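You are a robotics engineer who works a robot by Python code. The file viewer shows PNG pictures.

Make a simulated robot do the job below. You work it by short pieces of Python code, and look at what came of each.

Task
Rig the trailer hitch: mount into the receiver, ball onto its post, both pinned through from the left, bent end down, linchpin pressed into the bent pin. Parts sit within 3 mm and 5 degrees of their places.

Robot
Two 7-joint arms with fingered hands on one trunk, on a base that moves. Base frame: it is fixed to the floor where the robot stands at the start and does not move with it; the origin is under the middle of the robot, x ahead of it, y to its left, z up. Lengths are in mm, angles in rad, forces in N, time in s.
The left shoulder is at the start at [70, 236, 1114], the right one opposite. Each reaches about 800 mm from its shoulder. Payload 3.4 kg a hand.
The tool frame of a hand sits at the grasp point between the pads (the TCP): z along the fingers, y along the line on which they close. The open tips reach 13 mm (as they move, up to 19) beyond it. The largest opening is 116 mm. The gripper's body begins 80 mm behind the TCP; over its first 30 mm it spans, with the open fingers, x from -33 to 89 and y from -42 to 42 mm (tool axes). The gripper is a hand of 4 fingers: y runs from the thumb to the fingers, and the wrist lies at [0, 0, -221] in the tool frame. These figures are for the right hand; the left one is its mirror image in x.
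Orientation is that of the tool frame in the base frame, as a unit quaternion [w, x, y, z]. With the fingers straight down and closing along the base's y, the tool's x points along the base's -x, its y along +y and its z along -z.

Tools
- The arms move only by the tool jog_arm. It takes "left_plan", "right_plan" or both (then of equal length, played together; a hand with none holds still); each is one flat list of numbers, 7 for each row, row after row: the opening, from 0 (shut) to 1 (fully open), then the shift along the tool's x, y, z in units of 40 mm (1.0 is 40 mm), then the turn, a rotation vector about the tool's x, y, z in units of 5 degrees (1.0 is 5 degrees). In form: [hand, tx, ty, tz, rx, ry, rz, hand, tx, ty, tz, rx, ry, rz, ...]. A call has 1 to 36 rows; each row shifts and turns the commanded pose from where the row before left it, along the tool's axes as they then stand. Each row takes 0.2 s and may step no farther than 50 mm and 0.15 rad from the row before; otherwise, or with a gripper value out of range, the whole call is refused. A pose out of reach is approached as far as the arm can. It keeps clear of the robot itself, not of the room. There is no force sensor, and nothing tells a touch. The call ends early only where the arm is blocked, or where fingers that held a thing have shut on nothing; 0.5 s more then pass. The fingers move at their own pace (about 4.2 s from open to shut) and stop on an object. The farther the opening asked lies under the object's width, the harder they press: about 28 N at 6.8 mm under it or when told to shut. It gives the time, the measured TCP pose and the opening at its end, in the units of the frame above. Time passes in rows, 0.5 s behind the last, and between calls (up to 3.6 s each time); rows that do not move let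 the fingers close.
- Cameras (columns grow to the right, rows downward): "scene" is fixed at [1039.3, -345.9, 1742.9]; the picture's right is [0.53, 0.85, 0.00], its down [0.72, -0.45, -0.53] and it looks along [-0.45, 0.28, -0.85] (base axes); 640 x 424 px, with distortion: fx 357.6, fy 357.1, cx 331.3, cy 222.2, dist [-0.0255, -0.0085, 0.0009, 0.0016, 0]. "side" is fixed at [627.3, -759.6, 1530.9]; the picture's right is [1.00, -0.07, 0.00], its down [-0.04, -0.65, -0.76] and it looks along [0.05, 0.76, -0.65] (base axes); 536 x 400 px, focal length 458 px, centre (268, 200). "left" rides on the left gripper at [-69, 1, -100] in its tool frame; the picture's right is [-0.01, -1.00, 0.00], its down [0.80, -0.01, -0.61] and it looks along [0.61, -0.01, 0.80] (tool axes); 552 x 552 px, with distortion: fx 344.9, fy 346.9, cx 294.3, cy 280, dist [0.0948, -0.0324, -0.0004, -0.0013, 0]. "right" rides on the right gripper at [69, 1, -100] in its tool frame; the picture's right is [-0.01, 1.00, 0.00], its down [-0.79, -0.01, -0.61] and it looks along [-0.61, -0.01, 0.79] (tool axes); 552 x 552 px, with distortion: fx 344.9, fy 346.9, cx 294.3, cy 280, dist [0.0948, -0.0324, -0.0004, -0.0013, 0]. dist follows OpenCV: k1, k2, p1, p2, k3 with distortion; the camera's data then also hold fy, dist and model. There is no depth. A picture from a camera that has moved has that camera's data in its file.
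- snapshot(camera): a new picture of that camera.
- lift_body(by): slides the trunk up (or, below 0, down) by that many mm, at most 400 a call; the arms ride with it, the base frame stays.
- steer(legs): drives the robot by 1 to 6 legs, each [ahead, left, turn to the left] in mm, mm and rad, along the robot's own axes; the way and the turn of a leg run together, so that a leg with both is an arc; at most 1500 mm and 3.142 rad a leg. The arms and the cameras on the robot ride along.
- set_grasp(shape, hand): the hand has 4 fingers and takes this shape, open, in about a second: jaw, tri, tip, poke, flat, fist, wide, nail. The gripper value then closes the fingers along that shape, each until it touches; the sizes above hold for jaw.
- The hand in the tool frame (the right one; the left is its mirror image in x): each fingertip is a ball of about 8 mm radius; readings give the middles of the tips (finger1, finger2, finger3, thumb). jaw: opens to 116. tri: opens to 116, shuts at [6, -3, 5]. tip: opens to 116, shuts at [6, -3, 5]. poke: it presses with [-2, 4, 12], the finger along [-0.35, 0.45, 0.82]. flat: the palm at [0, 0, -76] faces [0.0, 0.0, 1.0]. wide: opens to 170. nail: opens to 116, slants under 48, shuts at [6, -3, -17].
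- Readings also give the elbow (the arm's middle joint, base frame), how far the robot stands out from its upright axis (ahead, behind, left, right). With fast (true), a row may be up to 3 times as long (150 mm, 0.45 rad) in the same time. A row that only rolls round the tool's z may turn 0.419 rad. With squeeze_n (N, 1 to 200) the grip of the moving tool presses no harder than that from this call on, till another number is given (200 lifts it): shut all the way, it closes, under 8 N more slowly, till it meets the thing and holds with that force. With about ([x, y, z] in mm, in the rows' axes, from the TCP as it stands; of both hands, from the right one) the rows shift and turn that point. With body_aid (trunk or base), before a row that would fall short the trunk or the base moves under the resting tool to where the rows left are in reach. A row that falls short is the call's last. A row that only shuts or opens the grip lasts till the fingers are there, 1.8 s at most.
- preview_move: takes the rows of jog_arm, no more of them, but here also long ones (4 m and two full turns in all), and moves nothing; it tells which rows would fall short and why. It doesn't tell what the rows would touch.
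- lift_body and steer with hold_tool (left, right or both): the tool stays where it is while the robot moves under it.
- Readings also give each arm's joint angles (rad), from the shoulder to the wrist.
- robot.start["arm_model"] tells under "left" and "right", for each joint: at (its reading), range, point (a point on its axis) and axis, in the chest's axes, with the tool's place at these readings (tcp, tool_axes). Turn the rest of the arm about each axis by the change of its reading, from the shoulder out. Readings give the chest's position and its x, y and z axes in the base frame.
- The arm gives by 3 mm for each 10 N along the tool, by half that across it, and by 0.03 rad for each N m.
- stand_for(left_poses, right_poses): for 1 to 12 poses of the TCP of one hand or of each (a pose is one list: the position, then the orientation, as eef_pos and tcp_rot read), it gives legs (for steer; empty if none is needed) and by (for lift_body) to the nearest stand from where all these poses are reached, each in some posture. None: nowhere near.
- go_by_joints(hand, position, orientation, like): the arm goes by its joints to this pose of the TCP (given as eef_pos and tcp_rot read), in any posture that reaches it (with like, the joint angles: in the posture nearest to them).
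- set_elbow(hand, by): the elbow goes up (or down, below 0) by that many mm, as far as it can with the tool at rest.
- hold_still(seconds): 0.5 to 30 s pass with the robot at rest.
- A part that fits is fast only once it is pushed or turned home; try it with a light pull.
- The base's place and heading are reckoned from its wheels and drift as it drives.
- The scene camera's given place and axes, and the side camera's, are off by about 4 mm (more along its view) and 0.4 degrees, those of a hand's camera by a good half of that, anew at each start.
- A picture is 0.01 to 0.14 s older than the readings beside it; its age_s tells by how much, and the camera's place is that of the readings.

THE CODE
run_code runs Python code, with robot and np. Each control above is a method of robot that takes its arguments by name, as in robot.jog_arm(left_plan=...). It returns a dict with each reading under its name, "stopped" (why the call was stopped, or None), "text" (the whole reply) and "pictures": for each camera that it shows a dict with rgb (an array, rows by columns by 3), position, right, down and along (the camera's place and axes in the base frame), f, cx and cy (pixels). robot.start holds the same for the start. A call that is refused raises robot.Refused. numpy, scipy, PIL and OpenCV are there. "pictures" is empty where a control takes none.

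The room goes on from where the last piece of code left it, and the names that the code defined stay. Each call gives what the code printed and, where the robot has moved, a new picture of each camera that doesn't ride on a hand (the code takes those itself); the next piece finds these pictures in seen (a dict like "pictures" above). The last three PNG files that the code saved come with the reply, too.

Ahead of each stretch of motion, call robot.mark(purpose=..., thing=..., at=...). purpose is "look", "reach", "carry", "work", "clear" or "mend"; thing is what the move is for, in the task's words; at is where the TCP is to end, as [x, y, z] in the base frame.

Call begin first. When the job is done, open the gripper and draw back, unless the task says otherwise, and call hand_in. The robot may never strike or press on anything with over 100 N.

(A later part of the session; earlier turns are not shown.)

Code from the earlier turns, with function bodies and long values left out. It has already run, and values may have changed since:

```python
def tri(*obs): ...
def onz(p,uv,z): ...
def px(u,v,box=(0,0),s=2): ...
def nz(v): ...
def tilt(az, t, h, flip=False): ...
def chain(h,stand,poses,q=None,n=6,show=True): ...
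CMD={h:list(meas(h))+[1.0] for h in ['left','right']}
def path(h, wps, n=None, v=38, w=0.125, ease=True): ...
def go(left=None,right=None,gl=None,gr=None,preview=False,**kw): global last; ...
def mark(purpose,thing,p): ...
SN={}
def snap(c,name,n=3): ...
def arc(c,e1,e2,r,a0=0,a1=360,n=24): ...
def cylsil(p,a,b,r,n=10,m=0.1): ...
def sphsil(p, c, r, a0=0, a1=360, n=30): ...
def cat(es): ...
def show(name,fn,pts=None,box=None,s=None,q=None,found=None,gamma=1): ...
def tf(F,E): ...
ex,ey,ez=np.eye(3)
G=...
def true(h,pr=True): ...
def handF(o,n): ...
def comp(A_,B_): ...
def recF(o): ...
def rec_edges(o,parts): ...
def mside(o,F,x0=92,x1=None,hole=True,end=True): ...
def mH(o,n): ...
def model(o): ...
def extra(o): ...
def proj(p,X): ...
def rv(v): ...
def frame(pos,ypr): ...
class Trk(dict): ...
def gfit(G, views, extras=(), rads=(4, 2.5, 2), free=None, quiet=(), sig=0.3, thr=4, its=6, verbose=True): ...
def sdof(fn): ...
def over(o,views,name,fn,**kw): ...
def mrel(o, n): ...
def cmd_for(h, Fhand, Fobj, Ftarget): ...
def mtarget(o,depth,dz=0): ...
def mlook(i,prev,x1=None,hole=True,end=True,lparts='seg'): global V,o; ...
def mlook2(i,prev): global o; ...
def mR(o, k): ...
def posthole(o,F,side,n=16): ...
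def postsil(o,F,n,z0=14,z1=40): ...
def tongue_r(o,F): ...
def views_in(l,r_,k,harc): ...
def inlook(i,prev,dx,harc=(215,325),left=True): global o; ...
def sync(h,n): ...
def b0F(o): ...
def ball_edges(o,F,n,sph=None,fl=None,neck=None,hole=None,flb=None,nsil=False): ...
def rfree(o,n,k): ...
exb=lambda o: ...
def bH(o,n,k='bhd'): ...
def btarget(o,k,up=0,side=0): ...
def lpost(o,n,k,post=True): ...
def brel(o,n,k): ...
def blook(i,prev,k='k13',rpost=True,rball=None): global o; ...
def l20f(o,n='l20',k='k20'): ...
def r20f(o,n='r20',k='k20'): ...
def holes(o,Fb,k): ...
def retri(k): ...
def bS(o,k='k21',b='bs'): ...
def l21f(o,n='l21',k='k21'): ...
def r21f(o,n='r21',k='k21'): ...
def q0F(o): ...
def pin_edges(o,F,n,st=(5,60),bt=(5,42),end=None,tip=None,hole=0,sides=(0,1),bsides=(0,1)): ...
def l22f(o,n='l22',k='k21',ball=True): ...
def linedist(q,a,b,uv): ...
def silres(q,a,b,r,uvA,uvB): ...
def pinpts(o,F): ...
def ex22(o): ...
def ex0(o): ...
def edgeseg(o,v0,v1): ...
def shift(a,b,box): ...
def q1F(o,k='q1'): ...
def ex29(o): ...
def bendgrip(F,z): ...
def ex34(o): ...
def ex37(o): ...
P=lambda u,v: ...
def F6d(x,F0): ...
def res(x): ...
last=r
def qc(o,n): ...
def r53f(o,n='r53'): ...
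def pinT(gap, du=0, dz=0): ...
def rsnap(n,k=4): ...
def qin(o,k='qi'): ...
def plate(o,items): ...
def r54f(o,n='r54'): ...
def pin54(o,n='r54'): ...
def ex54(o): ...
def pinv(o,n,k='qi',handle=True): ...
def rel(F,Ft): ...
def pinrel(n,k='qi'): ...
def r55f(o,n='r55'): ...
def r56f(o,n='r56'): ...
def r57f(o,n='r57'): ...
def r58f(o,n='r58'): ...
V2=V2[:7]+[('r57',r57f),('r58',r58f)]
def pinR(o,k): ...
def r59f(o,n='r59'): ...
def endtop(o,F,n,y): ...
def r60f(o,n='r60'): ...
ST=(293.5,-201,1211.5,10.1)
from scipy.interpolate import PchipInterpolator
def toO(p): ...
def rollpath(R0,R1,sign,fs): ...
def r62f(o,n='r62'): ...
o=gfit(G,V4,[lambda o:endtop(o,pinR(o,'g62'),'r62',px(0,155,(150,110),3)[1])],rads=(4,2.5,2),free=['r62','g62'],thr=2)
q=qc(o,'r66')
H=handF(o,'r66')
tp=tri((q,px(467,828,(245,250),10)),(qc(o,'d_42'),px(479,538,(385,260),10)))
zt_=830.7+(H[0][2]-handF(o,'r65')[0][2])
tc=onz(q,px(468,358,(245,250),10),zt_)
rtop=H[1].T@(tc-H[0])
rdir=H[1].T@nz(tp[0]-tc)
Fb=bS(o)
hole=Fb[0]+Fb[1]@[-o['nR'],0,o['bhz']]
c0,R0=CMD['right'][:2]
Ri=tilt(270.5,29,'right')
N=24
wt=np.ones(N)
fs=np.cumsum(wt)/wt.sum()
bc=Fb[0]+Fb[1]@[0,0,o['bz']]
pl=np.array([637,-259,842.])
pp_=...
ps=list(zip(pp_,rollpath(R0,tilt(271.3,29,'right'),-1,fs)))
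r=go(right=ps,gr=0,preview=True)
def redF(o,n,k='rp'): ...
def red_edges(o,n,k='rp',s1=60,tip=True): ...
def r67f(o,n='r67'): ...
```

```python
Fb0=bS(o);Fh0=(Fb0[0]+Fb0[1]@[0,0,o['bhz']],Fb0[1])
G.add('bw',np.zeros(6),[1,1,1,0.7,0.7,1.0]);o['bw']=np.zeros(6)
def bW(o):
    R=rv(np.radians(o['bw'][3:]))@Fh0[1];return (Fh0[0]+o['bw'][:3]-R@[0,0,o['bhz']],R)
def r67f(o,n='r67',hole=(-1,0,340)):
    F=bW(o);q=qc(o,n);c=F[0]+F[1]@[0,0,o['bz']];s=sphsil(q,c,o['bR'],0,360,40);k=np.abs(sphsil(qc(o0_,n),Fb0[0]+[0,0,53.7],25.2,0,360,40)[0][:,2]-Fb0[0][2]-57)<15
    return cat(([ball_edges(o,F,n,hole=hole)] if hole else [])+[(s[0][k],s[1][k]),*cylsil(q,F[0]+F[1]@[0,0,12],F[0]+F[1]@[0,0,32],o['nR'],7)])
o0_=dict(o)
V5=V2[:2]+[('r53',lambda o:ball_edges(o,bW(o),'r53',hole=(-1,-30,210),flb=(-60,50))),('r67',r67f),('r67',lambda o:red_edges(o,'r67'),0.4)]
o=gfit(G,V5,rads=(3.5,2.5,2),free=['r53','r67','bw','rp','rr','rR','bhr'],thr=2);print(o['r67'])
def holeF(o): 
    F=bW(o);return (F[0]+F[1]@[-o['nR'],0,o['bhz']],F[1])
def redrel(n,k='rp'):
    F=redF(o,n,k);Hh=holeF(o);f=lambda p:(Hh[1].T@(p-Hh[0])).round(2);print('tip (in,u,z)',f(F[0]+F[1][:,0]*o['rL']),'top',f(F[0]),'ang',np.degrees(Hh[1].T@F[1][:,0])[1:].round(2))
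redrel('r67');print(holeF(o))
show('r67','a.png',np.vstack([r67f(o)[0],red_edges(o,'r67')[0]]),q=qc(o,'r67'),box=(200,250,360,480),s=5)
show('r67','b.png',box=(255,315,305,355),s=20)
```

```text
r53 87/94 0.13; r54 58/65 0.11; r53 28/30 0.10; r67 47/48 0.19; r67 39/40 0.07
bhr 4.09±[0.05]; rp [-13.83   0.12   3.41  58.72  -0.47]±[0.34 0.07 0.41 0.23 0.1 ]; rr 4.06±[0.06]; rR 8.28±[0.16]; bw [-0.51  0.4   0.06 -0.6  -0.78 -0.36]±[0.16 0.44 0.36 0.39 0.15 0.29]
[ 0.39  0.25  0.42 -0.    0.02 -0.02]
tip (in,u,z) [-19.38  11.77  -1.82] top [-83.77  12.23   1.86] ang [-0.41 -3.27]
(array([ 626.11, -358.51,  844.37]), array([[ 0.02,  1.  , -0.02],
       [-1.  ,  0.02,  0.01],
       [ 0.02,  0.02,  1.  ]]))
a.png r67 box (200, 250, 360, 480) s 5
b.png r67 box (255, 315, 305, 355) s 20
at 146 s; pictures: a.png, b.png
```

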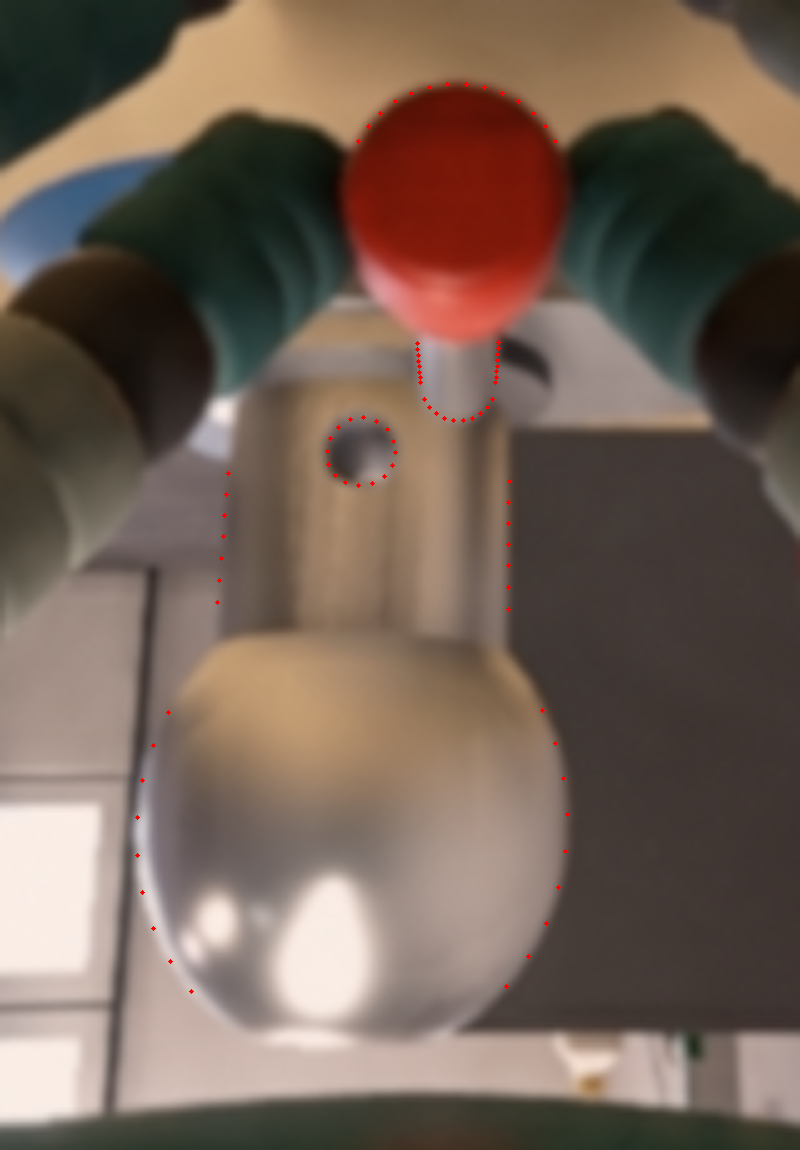

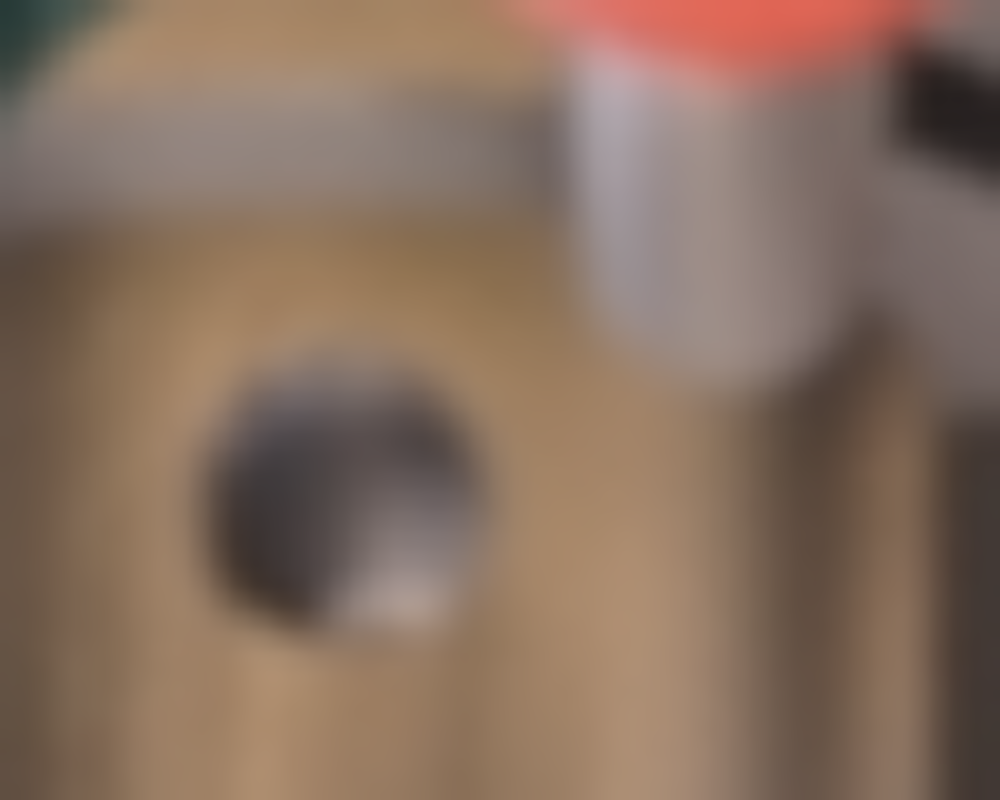

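```python
Rax=rv([0,0,np.radians(271.2)])
def redT(depth,du=0,dz=0): return (holeF(o)[0]+Rax@np.array([depth-o['rL'],du,dz]),Rax)
def redrel(n,k='rp'):
    F=redF(o,n,k);f=lambda p:(Rax.T@(p-holeF(o)[0])).round(2);print('tip (in,u,z)',f(F[0]+F[1][:,0]*o['rL']),'top',f(F[0]),'ang',np.degrees(Rax.T@F[1][:,0])[1:].round(2))
H=handF(o,'r67');Fo=redF(o,'r67')
go(right=path('right',[cmd_for('right',H,Fo,redT(-9,0.5,0.2)),cmd_for('right',H,Fo,redT(-4,0.3,0.2))],n=4),gr=0)
true('right');rsnap('r69')
G.add('rp2',o['rp'],[0.15,0.15,0.15,2,1]);G.add('rr',[3.8],[0.1])
o=gfit(G,[('r69',lambda o:r67f(o,'r69',None)),('r69',lambda o:red_edges(o,'r69','rp2'),0.4)],rads=(3.5,2.5,2),free=['r69','rp2','rr'],thr=2);print(o['r69']);redrel('r69','rp2')
show('r69','a.png',np.vstack([r67f(o,'r69')[0],red_edges(o,'r69','rp2')[0]]),q=qc(o,'r69'),box=(215,250,375,480),s=5)
show('r69','b.png',box=(265,305,315,350),s=20)
```

```text
right at [ 628.04 -280.18  840.4 ] off [ 2.57 -5.46 -0.38] rot off deg [-0.1   0.03  0.04] w 4.8 q [ 1.52  0.27 -2.11  1.91 -1.68  1.59 -1.32] elbow [ 676. -423. 1183.]
t 147.0 stopped None chest [ 296.77 -199.59 1213.  ]
right true [ 626.51 -278.27  841.39] off [ 1.04 -3.55  0.61] [ 0.06 -0.02 -0.05]
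r69 31/32 0.32; r69 38/40 0.19
rr 3.8±[0.05]; rp2 [-13.84   0.13   3.41  58.85  -0.88]±[0.1  0.07 0.13 0.15 0.09]
[ 0.35 -0.52  1.13  0.04  0.05  0.08]
tip (in,u,z) [-3.37 -0.66  0.53] top [-67.86   0.01   0.34] ang [-0.6   0.16]
a.png r69 box (215, 250, 375, 480) s 5
b.png r69 box (265, 305, 315, 350) s 20
at 147 s; pictures: scene, side, a.png, b.png
```

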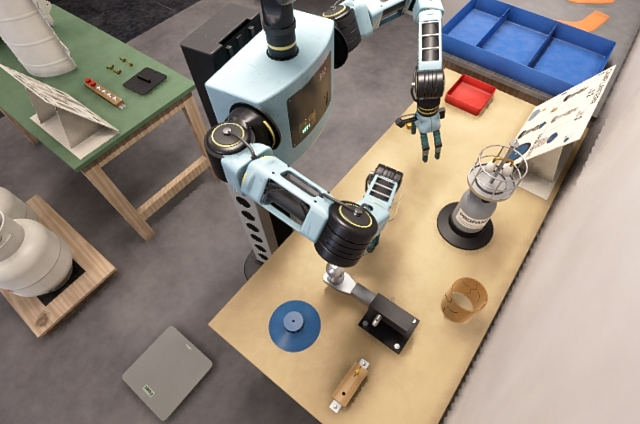

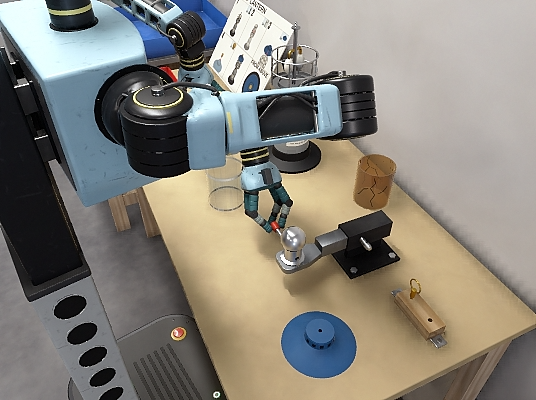

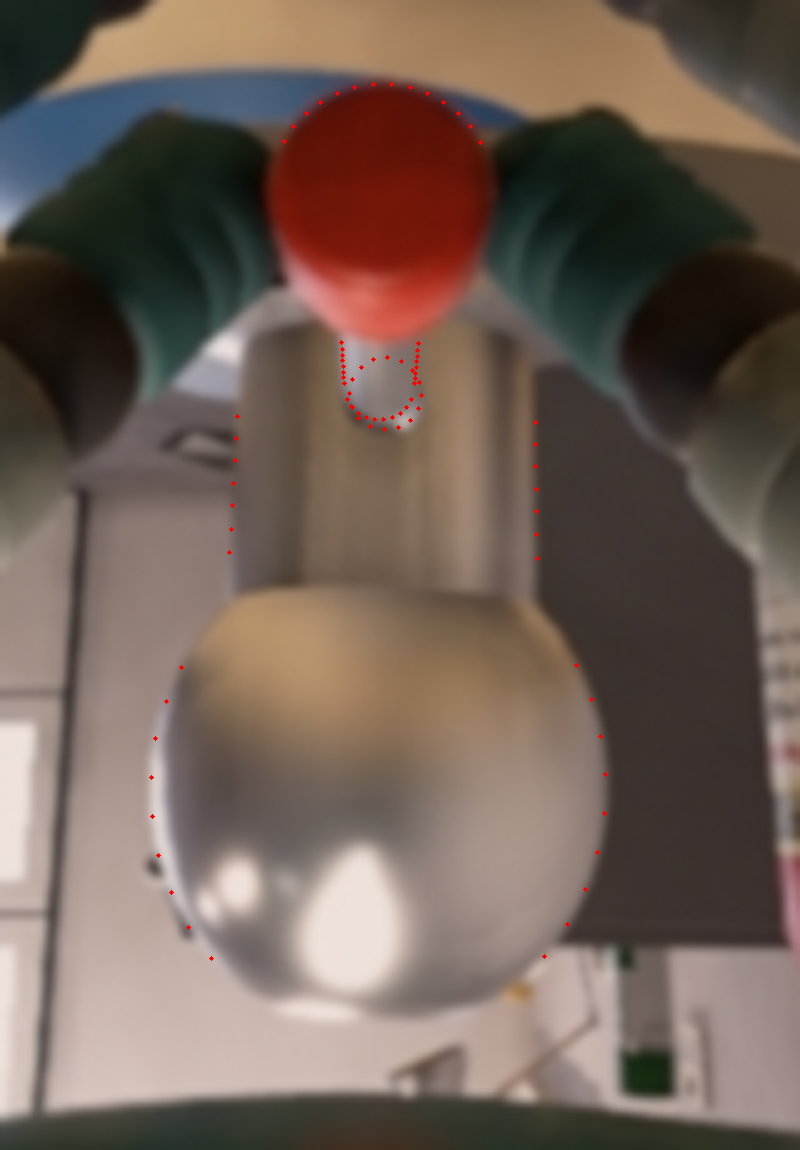

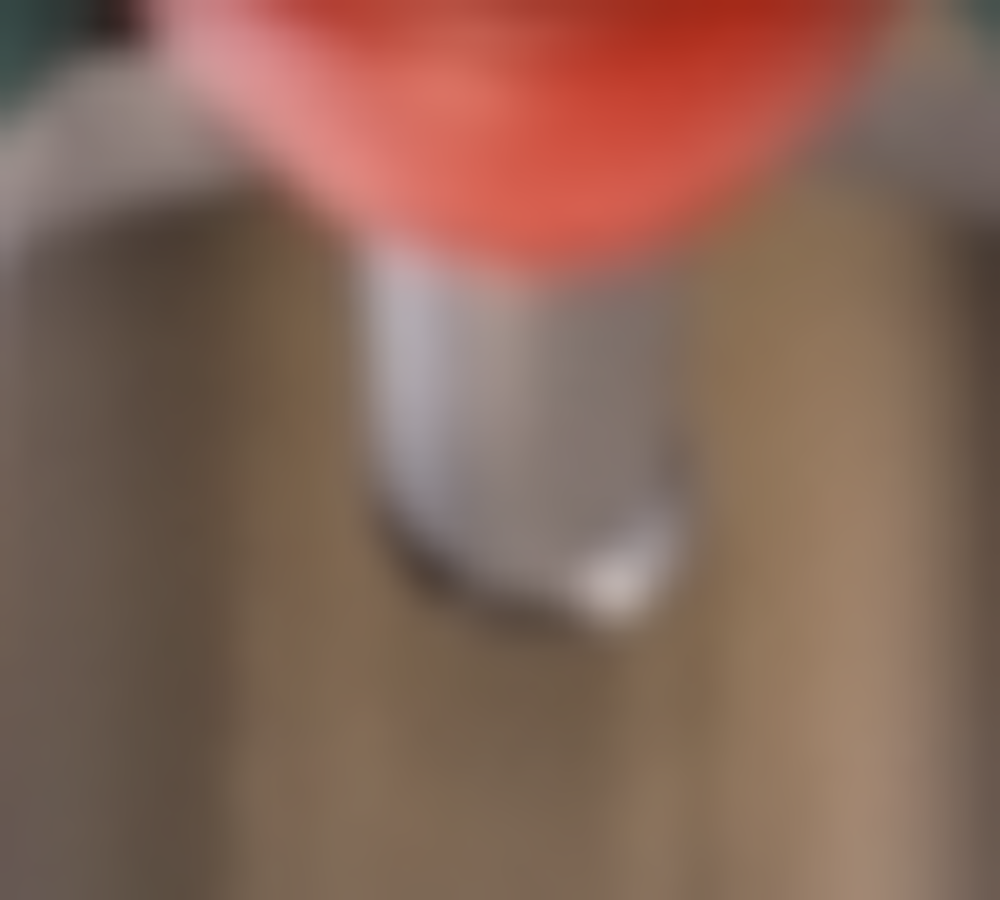

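```python
c0,R0=CMD['right'][:2]
mark('work','ball pin',c0+Rax@[47,0,0])
go(right=path('right',[(c0+Rax@np.array([13.5,0.2,-0.2]),R0)],n=5),gr=0)
true('right');rsnap('r70');print(shift('r69','r70',(275,275,310,318)),last['right_fingertips'])
o=gfit(G,[('r70',lambda o:r67f(o,'r70',None))],rads=(3.5,2.5,2),free=['r70'],thr=2);print(o['r70']);redrel('r70','rp2')
show('r70','a.png',np.vstack([r67f(o,'r70')[0],red_edges(o,'r70','rp2')[0]]),q=qc(o,'r70'),box=(215,250,375,480),s=5)
show('r70','b.png',box=(265,305,315,350),s=20)
```

```text
right at [ 626.73 -293.48  841.  ] off [ 0.78 -5.27  0.42] rot off deg [0.05 0.   0.05] w 5.2 q [ 1.53  0.31 -2.13  1.94 -1.69  1.59 -1.32] elbow [ 677. -433. 1187.]
t 148.4 stopped None chest [ 296.69 -199.78 1213.  ]
right true [ 627.53 -290.16  840.62] off [ 1.58 -1.94  0.04] [-0.   -0.21  0.01]
(array([0.2, 0. ]), 0.992) [[19.1, 7.5, 4.6], [-18.9, 14.4, 5.2], [-19.4, -15.3, 4.6], [17.4, -6.2, 4.1]]
r70 32/32 0.34

[-0.77 -0.14  0.04  0.01  0.02  0.11]
tip (in,u,z) [ 7.68 -1.07  0.67] top [-56.82  -0.42   0.39] ang [-0.58  0.25]
a.png r70 box (215, 250, 375, 480) s 5
b.png r70 box (265, 305, 315, 350) s 20
at 148 s; pictures: scene, side, a.png, b.png
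```

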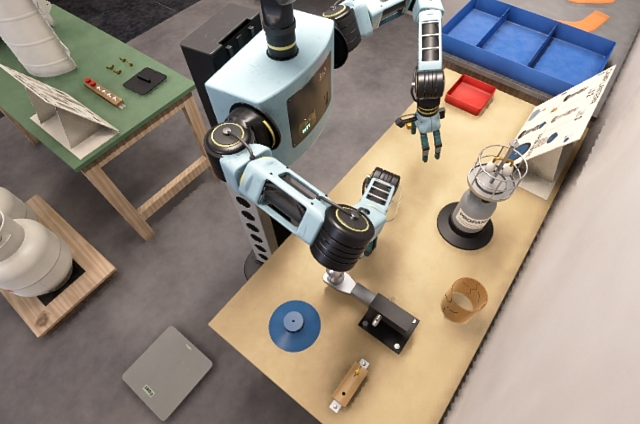

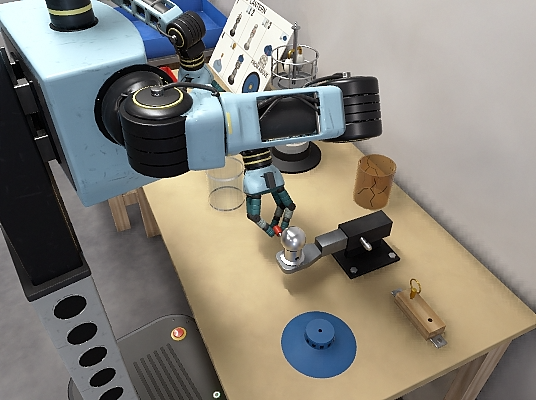

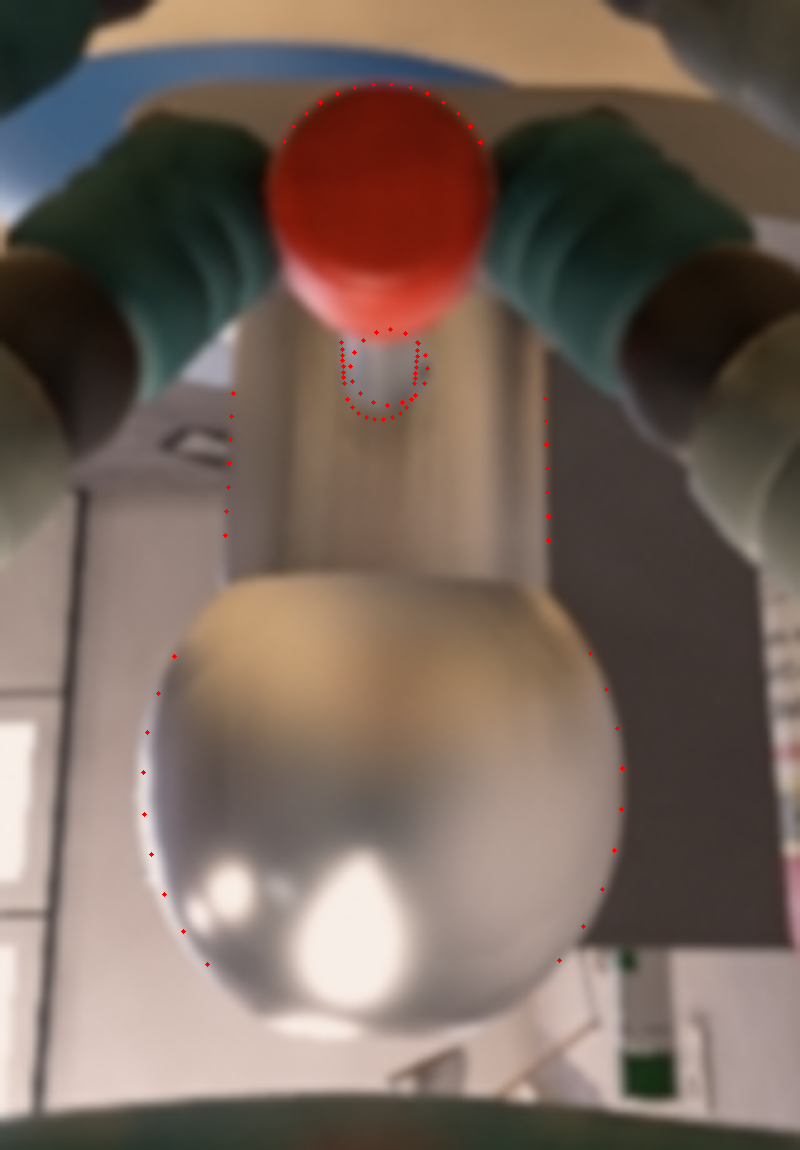

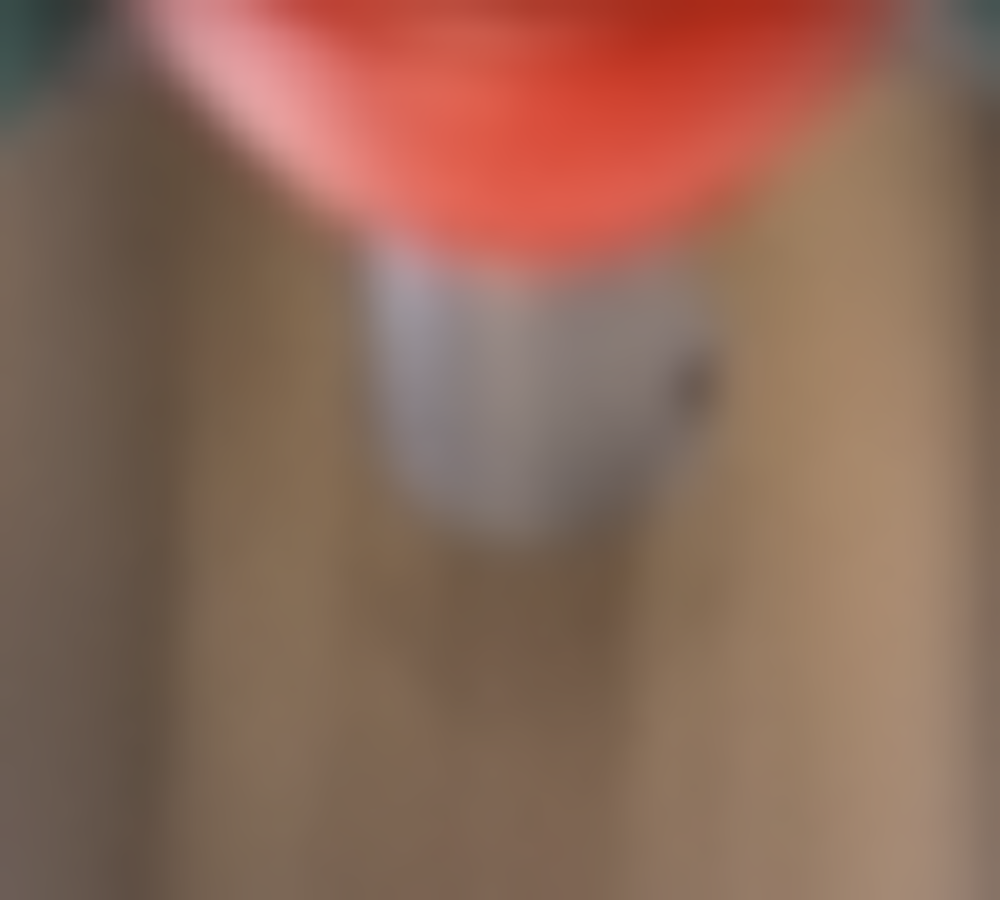

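```python
c0,R0=CMD['right'][:2]
go(right=path('right',[(c0+Rax@np.array([31,0.3,-0.3]),R0)],n=8),gr=0)
true('right');rsnap('r71');print(shift('r70','r71',(275,275,310,312)),last['right_fingertips']);snap('side','d_44',4);snap('scene','s_44',4)
o=gfit(G,[('r71',lambda o:r67f(o,'r71',None))],rads=(3.5,2.5,2),free=['r71'],thr=2);print(o['r71']);redrel('r71','rp2')
show('r71','a.png',np.vstack([r67f(o,'r71')[0],red_edges(o,'r71','rp2')[0]]),q=qc(o,'r71'),box=(200,180,385,480),s=4)
show('d_44','b.png',box=(255,210,335,285),s=12);show('s_44','c.png',box=(305,240,375,305),s=14)
```

```text
right at [ 627.78 -323.94  840.5 ] off [ 0.88 -4.74  0.22] rot off deg [0.05 0.   0.05] w 4.9 q [ 1.56  0.41 -2.18  2.03 -1.74  1.57 -1.33] elbow [ 677. -465. 1193.]
t 150.4 stopped None chest [ 296.75 -199.91 1213.  ]
right true [ 628.31 -323.18  840.2 ] off [ 1.41 -3.97 -0.08] [ 0.01 -0.05 -0.05]
(array([-0.4, -0.6]), 0.997) [[19.1, 7.5, 4.6], [-18.9, 14.4, 5.2], [-19.4, -15.3, 4.6], [18.3, -6.6, 3.5]]
r71 25/32 0.28

[-0.66 -0.33  0.58  0.02 -0.    0.05]
tip (in,u,z) [41.12 -1.01 -0.17] top [-23.37  -0.3   -0.44] ang [-0.64  0.23]
a.png r71 box (200, 180, 385, 480) s 4
b.png d_44 box (255, 210, 335, 285) s 12
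c.png s_44 box (305, 240, 375, 305) s 14
at 150 s; pictures: scene, side, a.png, b.png, c.png
```

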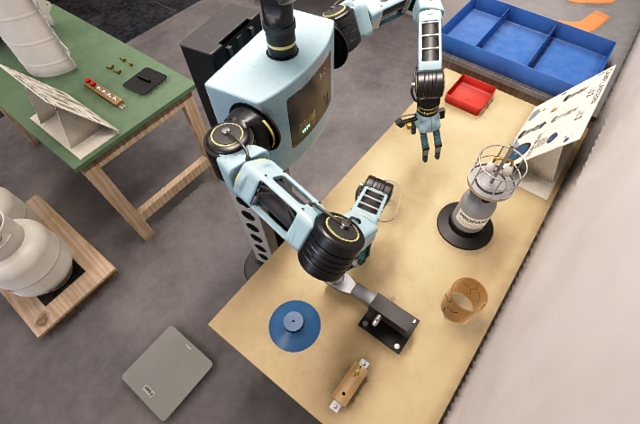

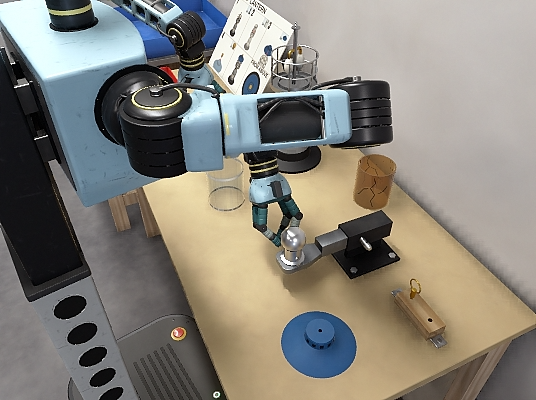

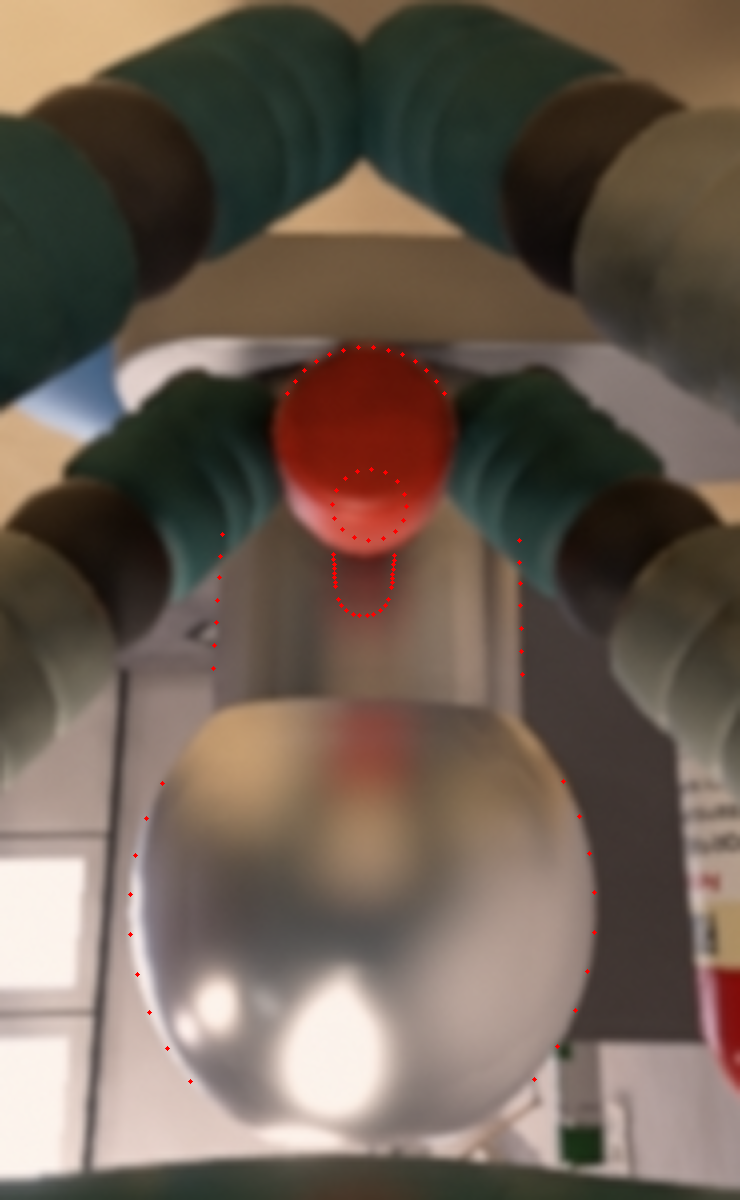

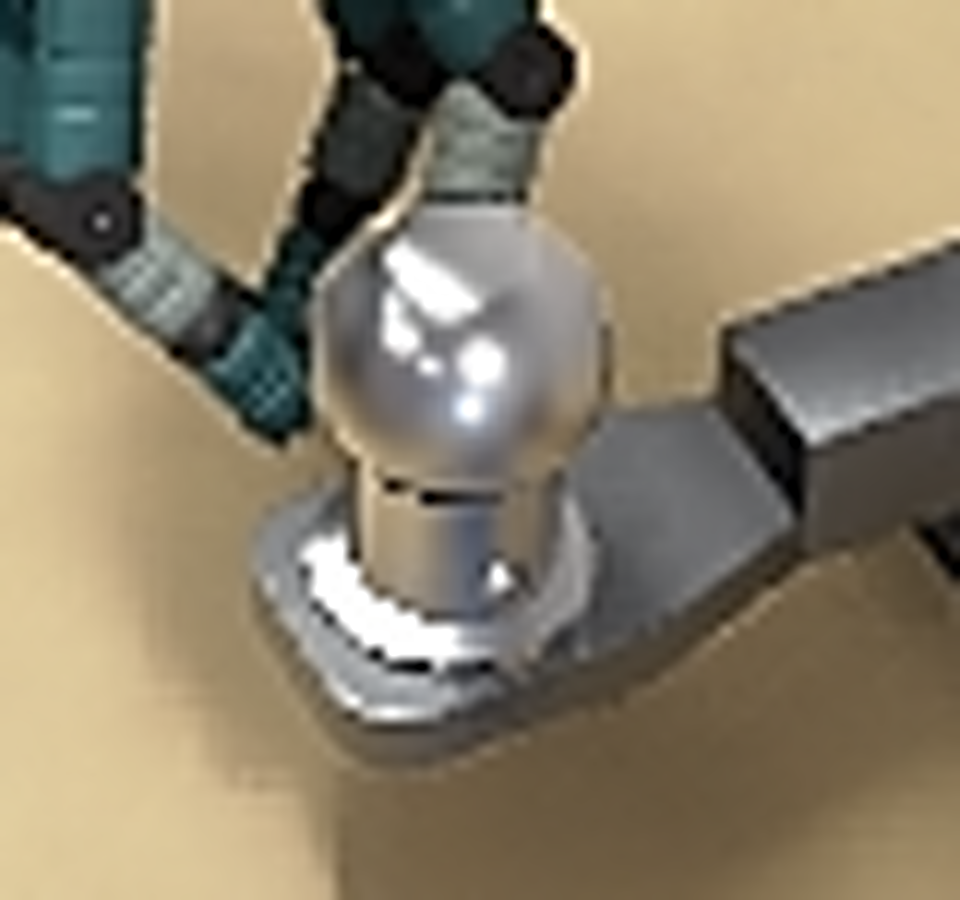

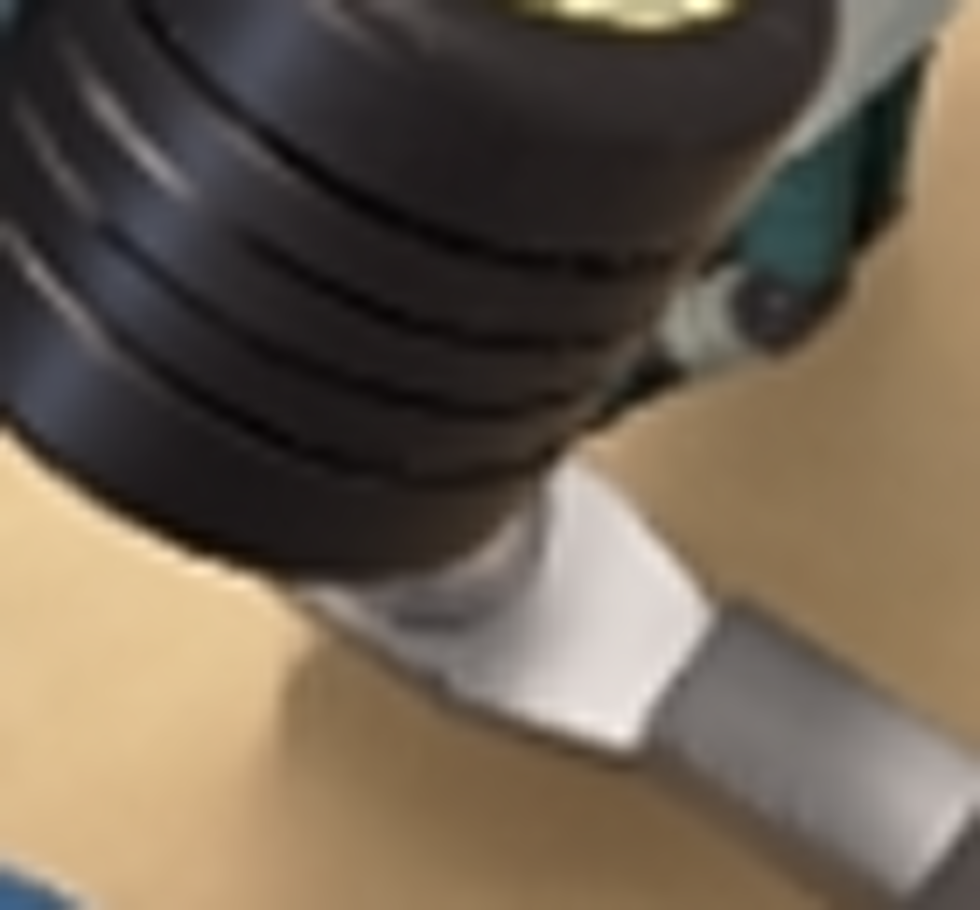

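```python
c0,R0=CMD['right'][:2]
go(right=path('right',[(c0+Rax@np.array([3,0,0.1]),R0)],n=2),gr=0)
true('right');rsnap('r72');print(shift('r71','r72',(275,275,310,312)),shift('r71','r72',(280,305,305,322)),last['right_fingertips']);snap('side','d_45',4)
o=gfit(G,[('r72',lambda o:r67f(o,'r72',None))],rads=(3.5,2.5,2),free=['r72'],thr=2);print(o['r72']);redrel('r72','rp2')
show('r72','a.png',np.vstack([r67f(o,'r72',None)[0],red_edges(o,'r72','rp2')[0][:14]]),q=qc(o,'r72'),box=(200,180,385,480),s=4)
show('d_45','b.png',box=(255,210,335,285),s=12)
F=redF(o,'r69','rp2');show('r69','c.png',np.vstack([tf(F,arc(ex*s_,ey,ez,r_,0,180,14))[0] for s_,r_ in [(0.5,7.8),(10,8.3),(22,6.5)]]),q=qc(o,'r69'),box=(255,260,325,340),s=12)
```

```text
right at [ 627.38 -327.53  840.7 ] off [ 0.41 -5.33  0.32] rot off deg [0.05 0.   0.05] w 4.9 q [ 1.56  0.42 -2.18  2.04 -1.74  1.56 -1.33] elbow [ 674. -464. 1192.]
t 151.1 stopped None chest [ 296.75 -199.91 1213.  ]
right true [ 627.26 -324.23  839.86] off [ 0.3  -2.03 -0.52] [ 0.08 -0.09  0.05]
(array([-0.2, -0.2]), 0.998) (array([0.2, 0. ]), 0.991) [[19.1, 7.5, 4.6], [-18.9, 14.4, 5.2], [-19.4, -15.3, 4.6], [18.3, -6.6, 3.5]]
r72 24/32 0.38

[-0.33 -0.3   0.31  0.01  0.01  0.06]
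tip (in,u,z) [41.92 -1.57 -0.46] top [-22.57  -0.98  -0.65] ang [-0.52  0.17]
a.png r72 box (200, 180, 385, 480) s 4
b.png d_45 box (255, 210, 335, 285) s 12
c.png r69 box (255, 260, 325, 340) s 12
at 151 s; pictures: scene, side, a.png, b.png, c.png
```

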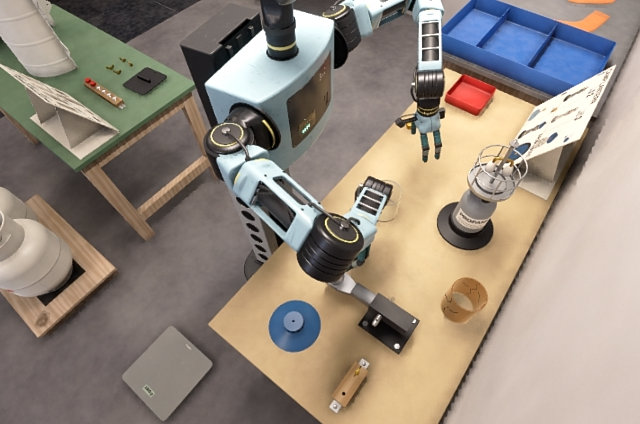

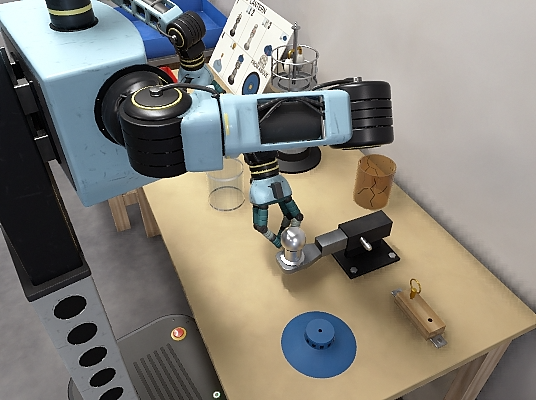

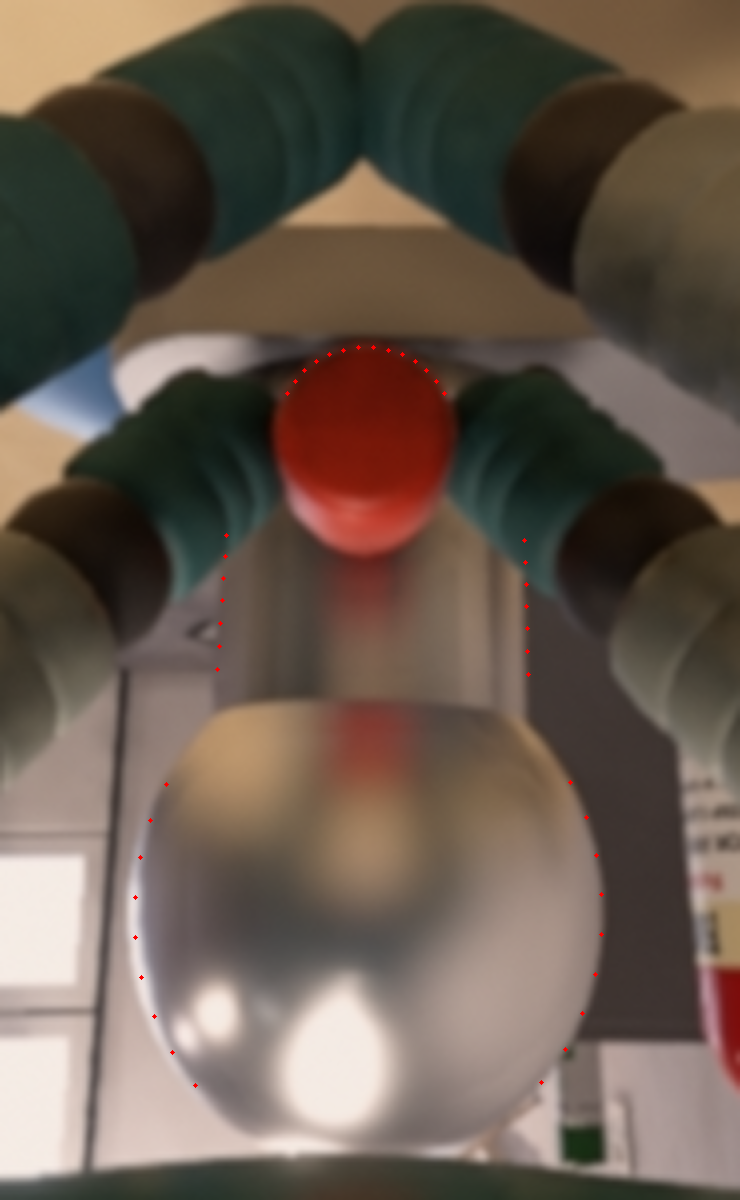

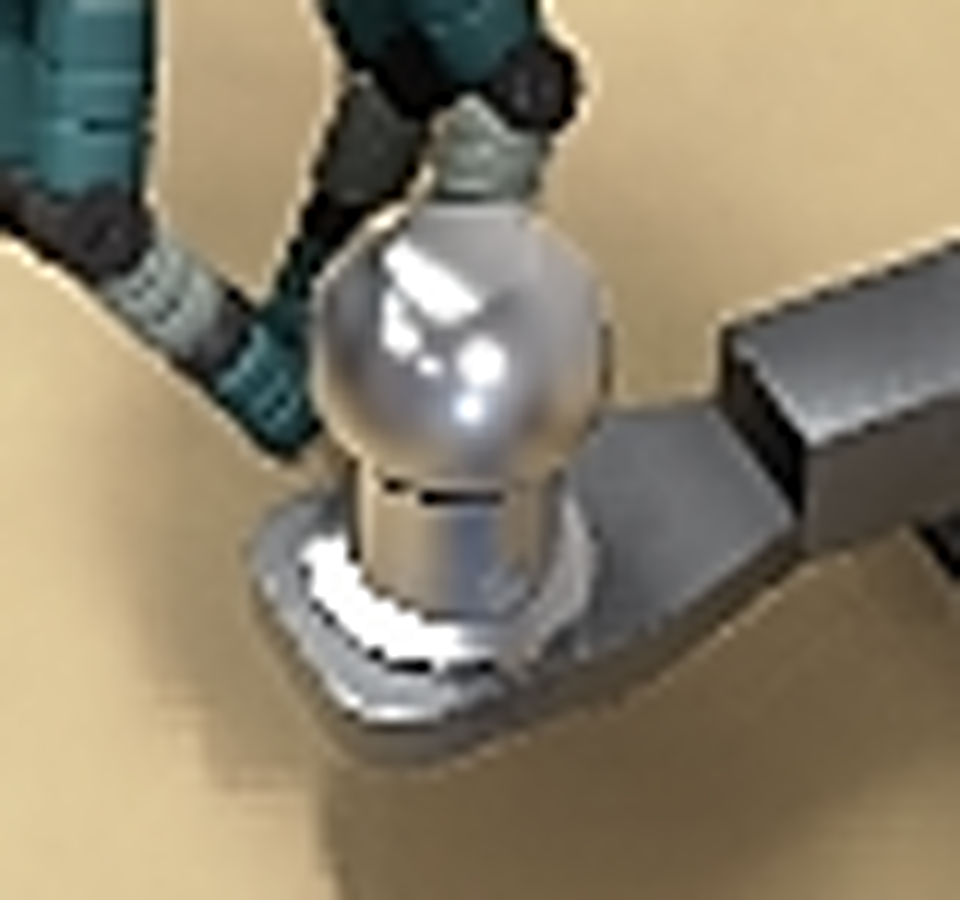

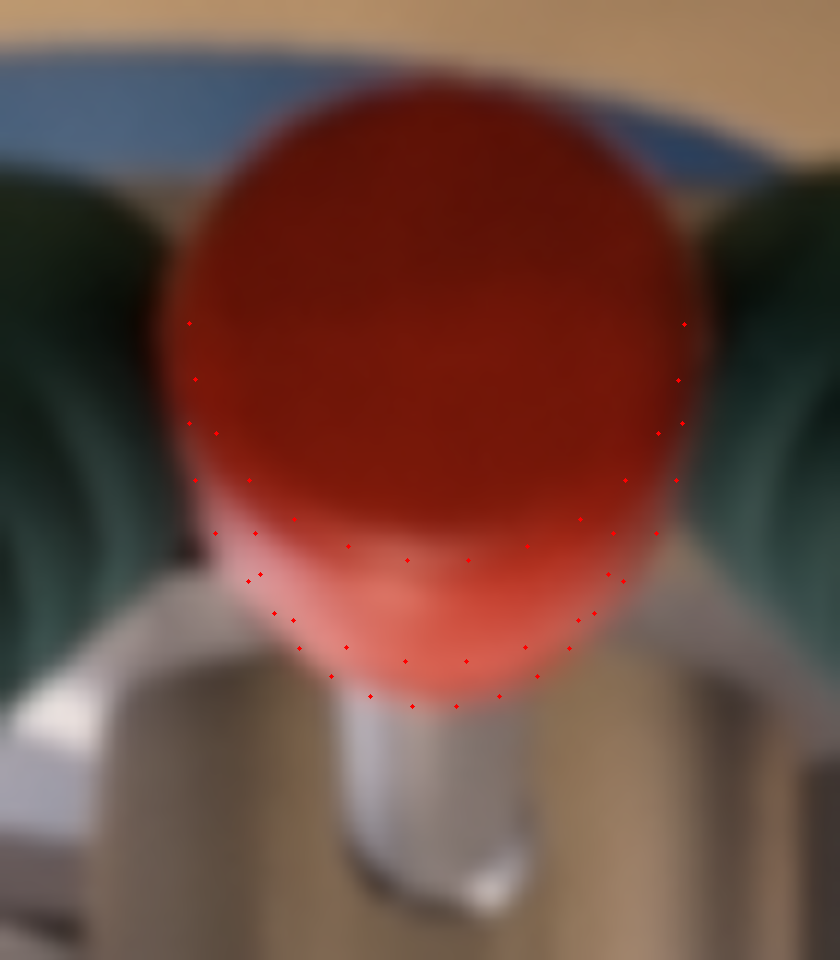

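```python
c0,R0=CMD['right'][:2]
go(right=path('right',[(c0+Rax@np.array([2.5,0.3,0.2]),R0)],n=2),gr=0)
true('right');rsnap('r73');print(shift('r72','r73',(275,275,310,312)),shift('r72','r73',(280,305,305,322)),last['right_fingertips']);snap('side','d_46',4)
print('tongue',shift('r71','r72',(275,232,305,245)),shift('r72','r73',(275,230,305,243)),'ball in side',shift('d_45','d_46',(280,225,308,252)),shift('d_45','d_46',(275,255,305,276)))
show('r73','a.png',red_edges(o,'r73','rp2')[0][:14],q=qc(o,'r73'),box=(200,180,385,480),s=4)
show('d_46','b.png',box=(255,210,335,285),s=12)
```

```text
right at [ 628.81 -329.68  840.8 ] off [ 1.49 -4.98  0.22] rot off deg [0.05 0.   0.05] w 4.9 q [ 1.56  0.43 -2.18  2.04 -1.75  1.56 -1.33] elbow [ 674. -466. 1194.]
t 151.9 stopped None chest [ 296.72 -200.   1213.  ]
right true [ 628.09 -327.31  840.73] off [ 0.77 -2.61  0.14] [ 0.05 -0.11 -0.04]
(array([0., 0.]), 0.997) (array([ 0. , -0.2]), 0.992) [[19.1, 7.5, 4.6], [-18.9, 14.4, 5.2], [-19.4, -15.3, 4.6], [18.3, -6.6, 3.5]]
tongue (array([ 1.2, -1.8]), 0.981) (array([ 1.8, -2.8]), 0.78) ball in side (array([0.2, 0. ]), 0.957) (array([0., 0.]), 0.983)
a.png r73 box (200, 180, 385, 480) s 4
b.png d_46 box (255, 210, 335, 285) s 12
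at 152 s; pictures: scene, side, a.png, b.png
```

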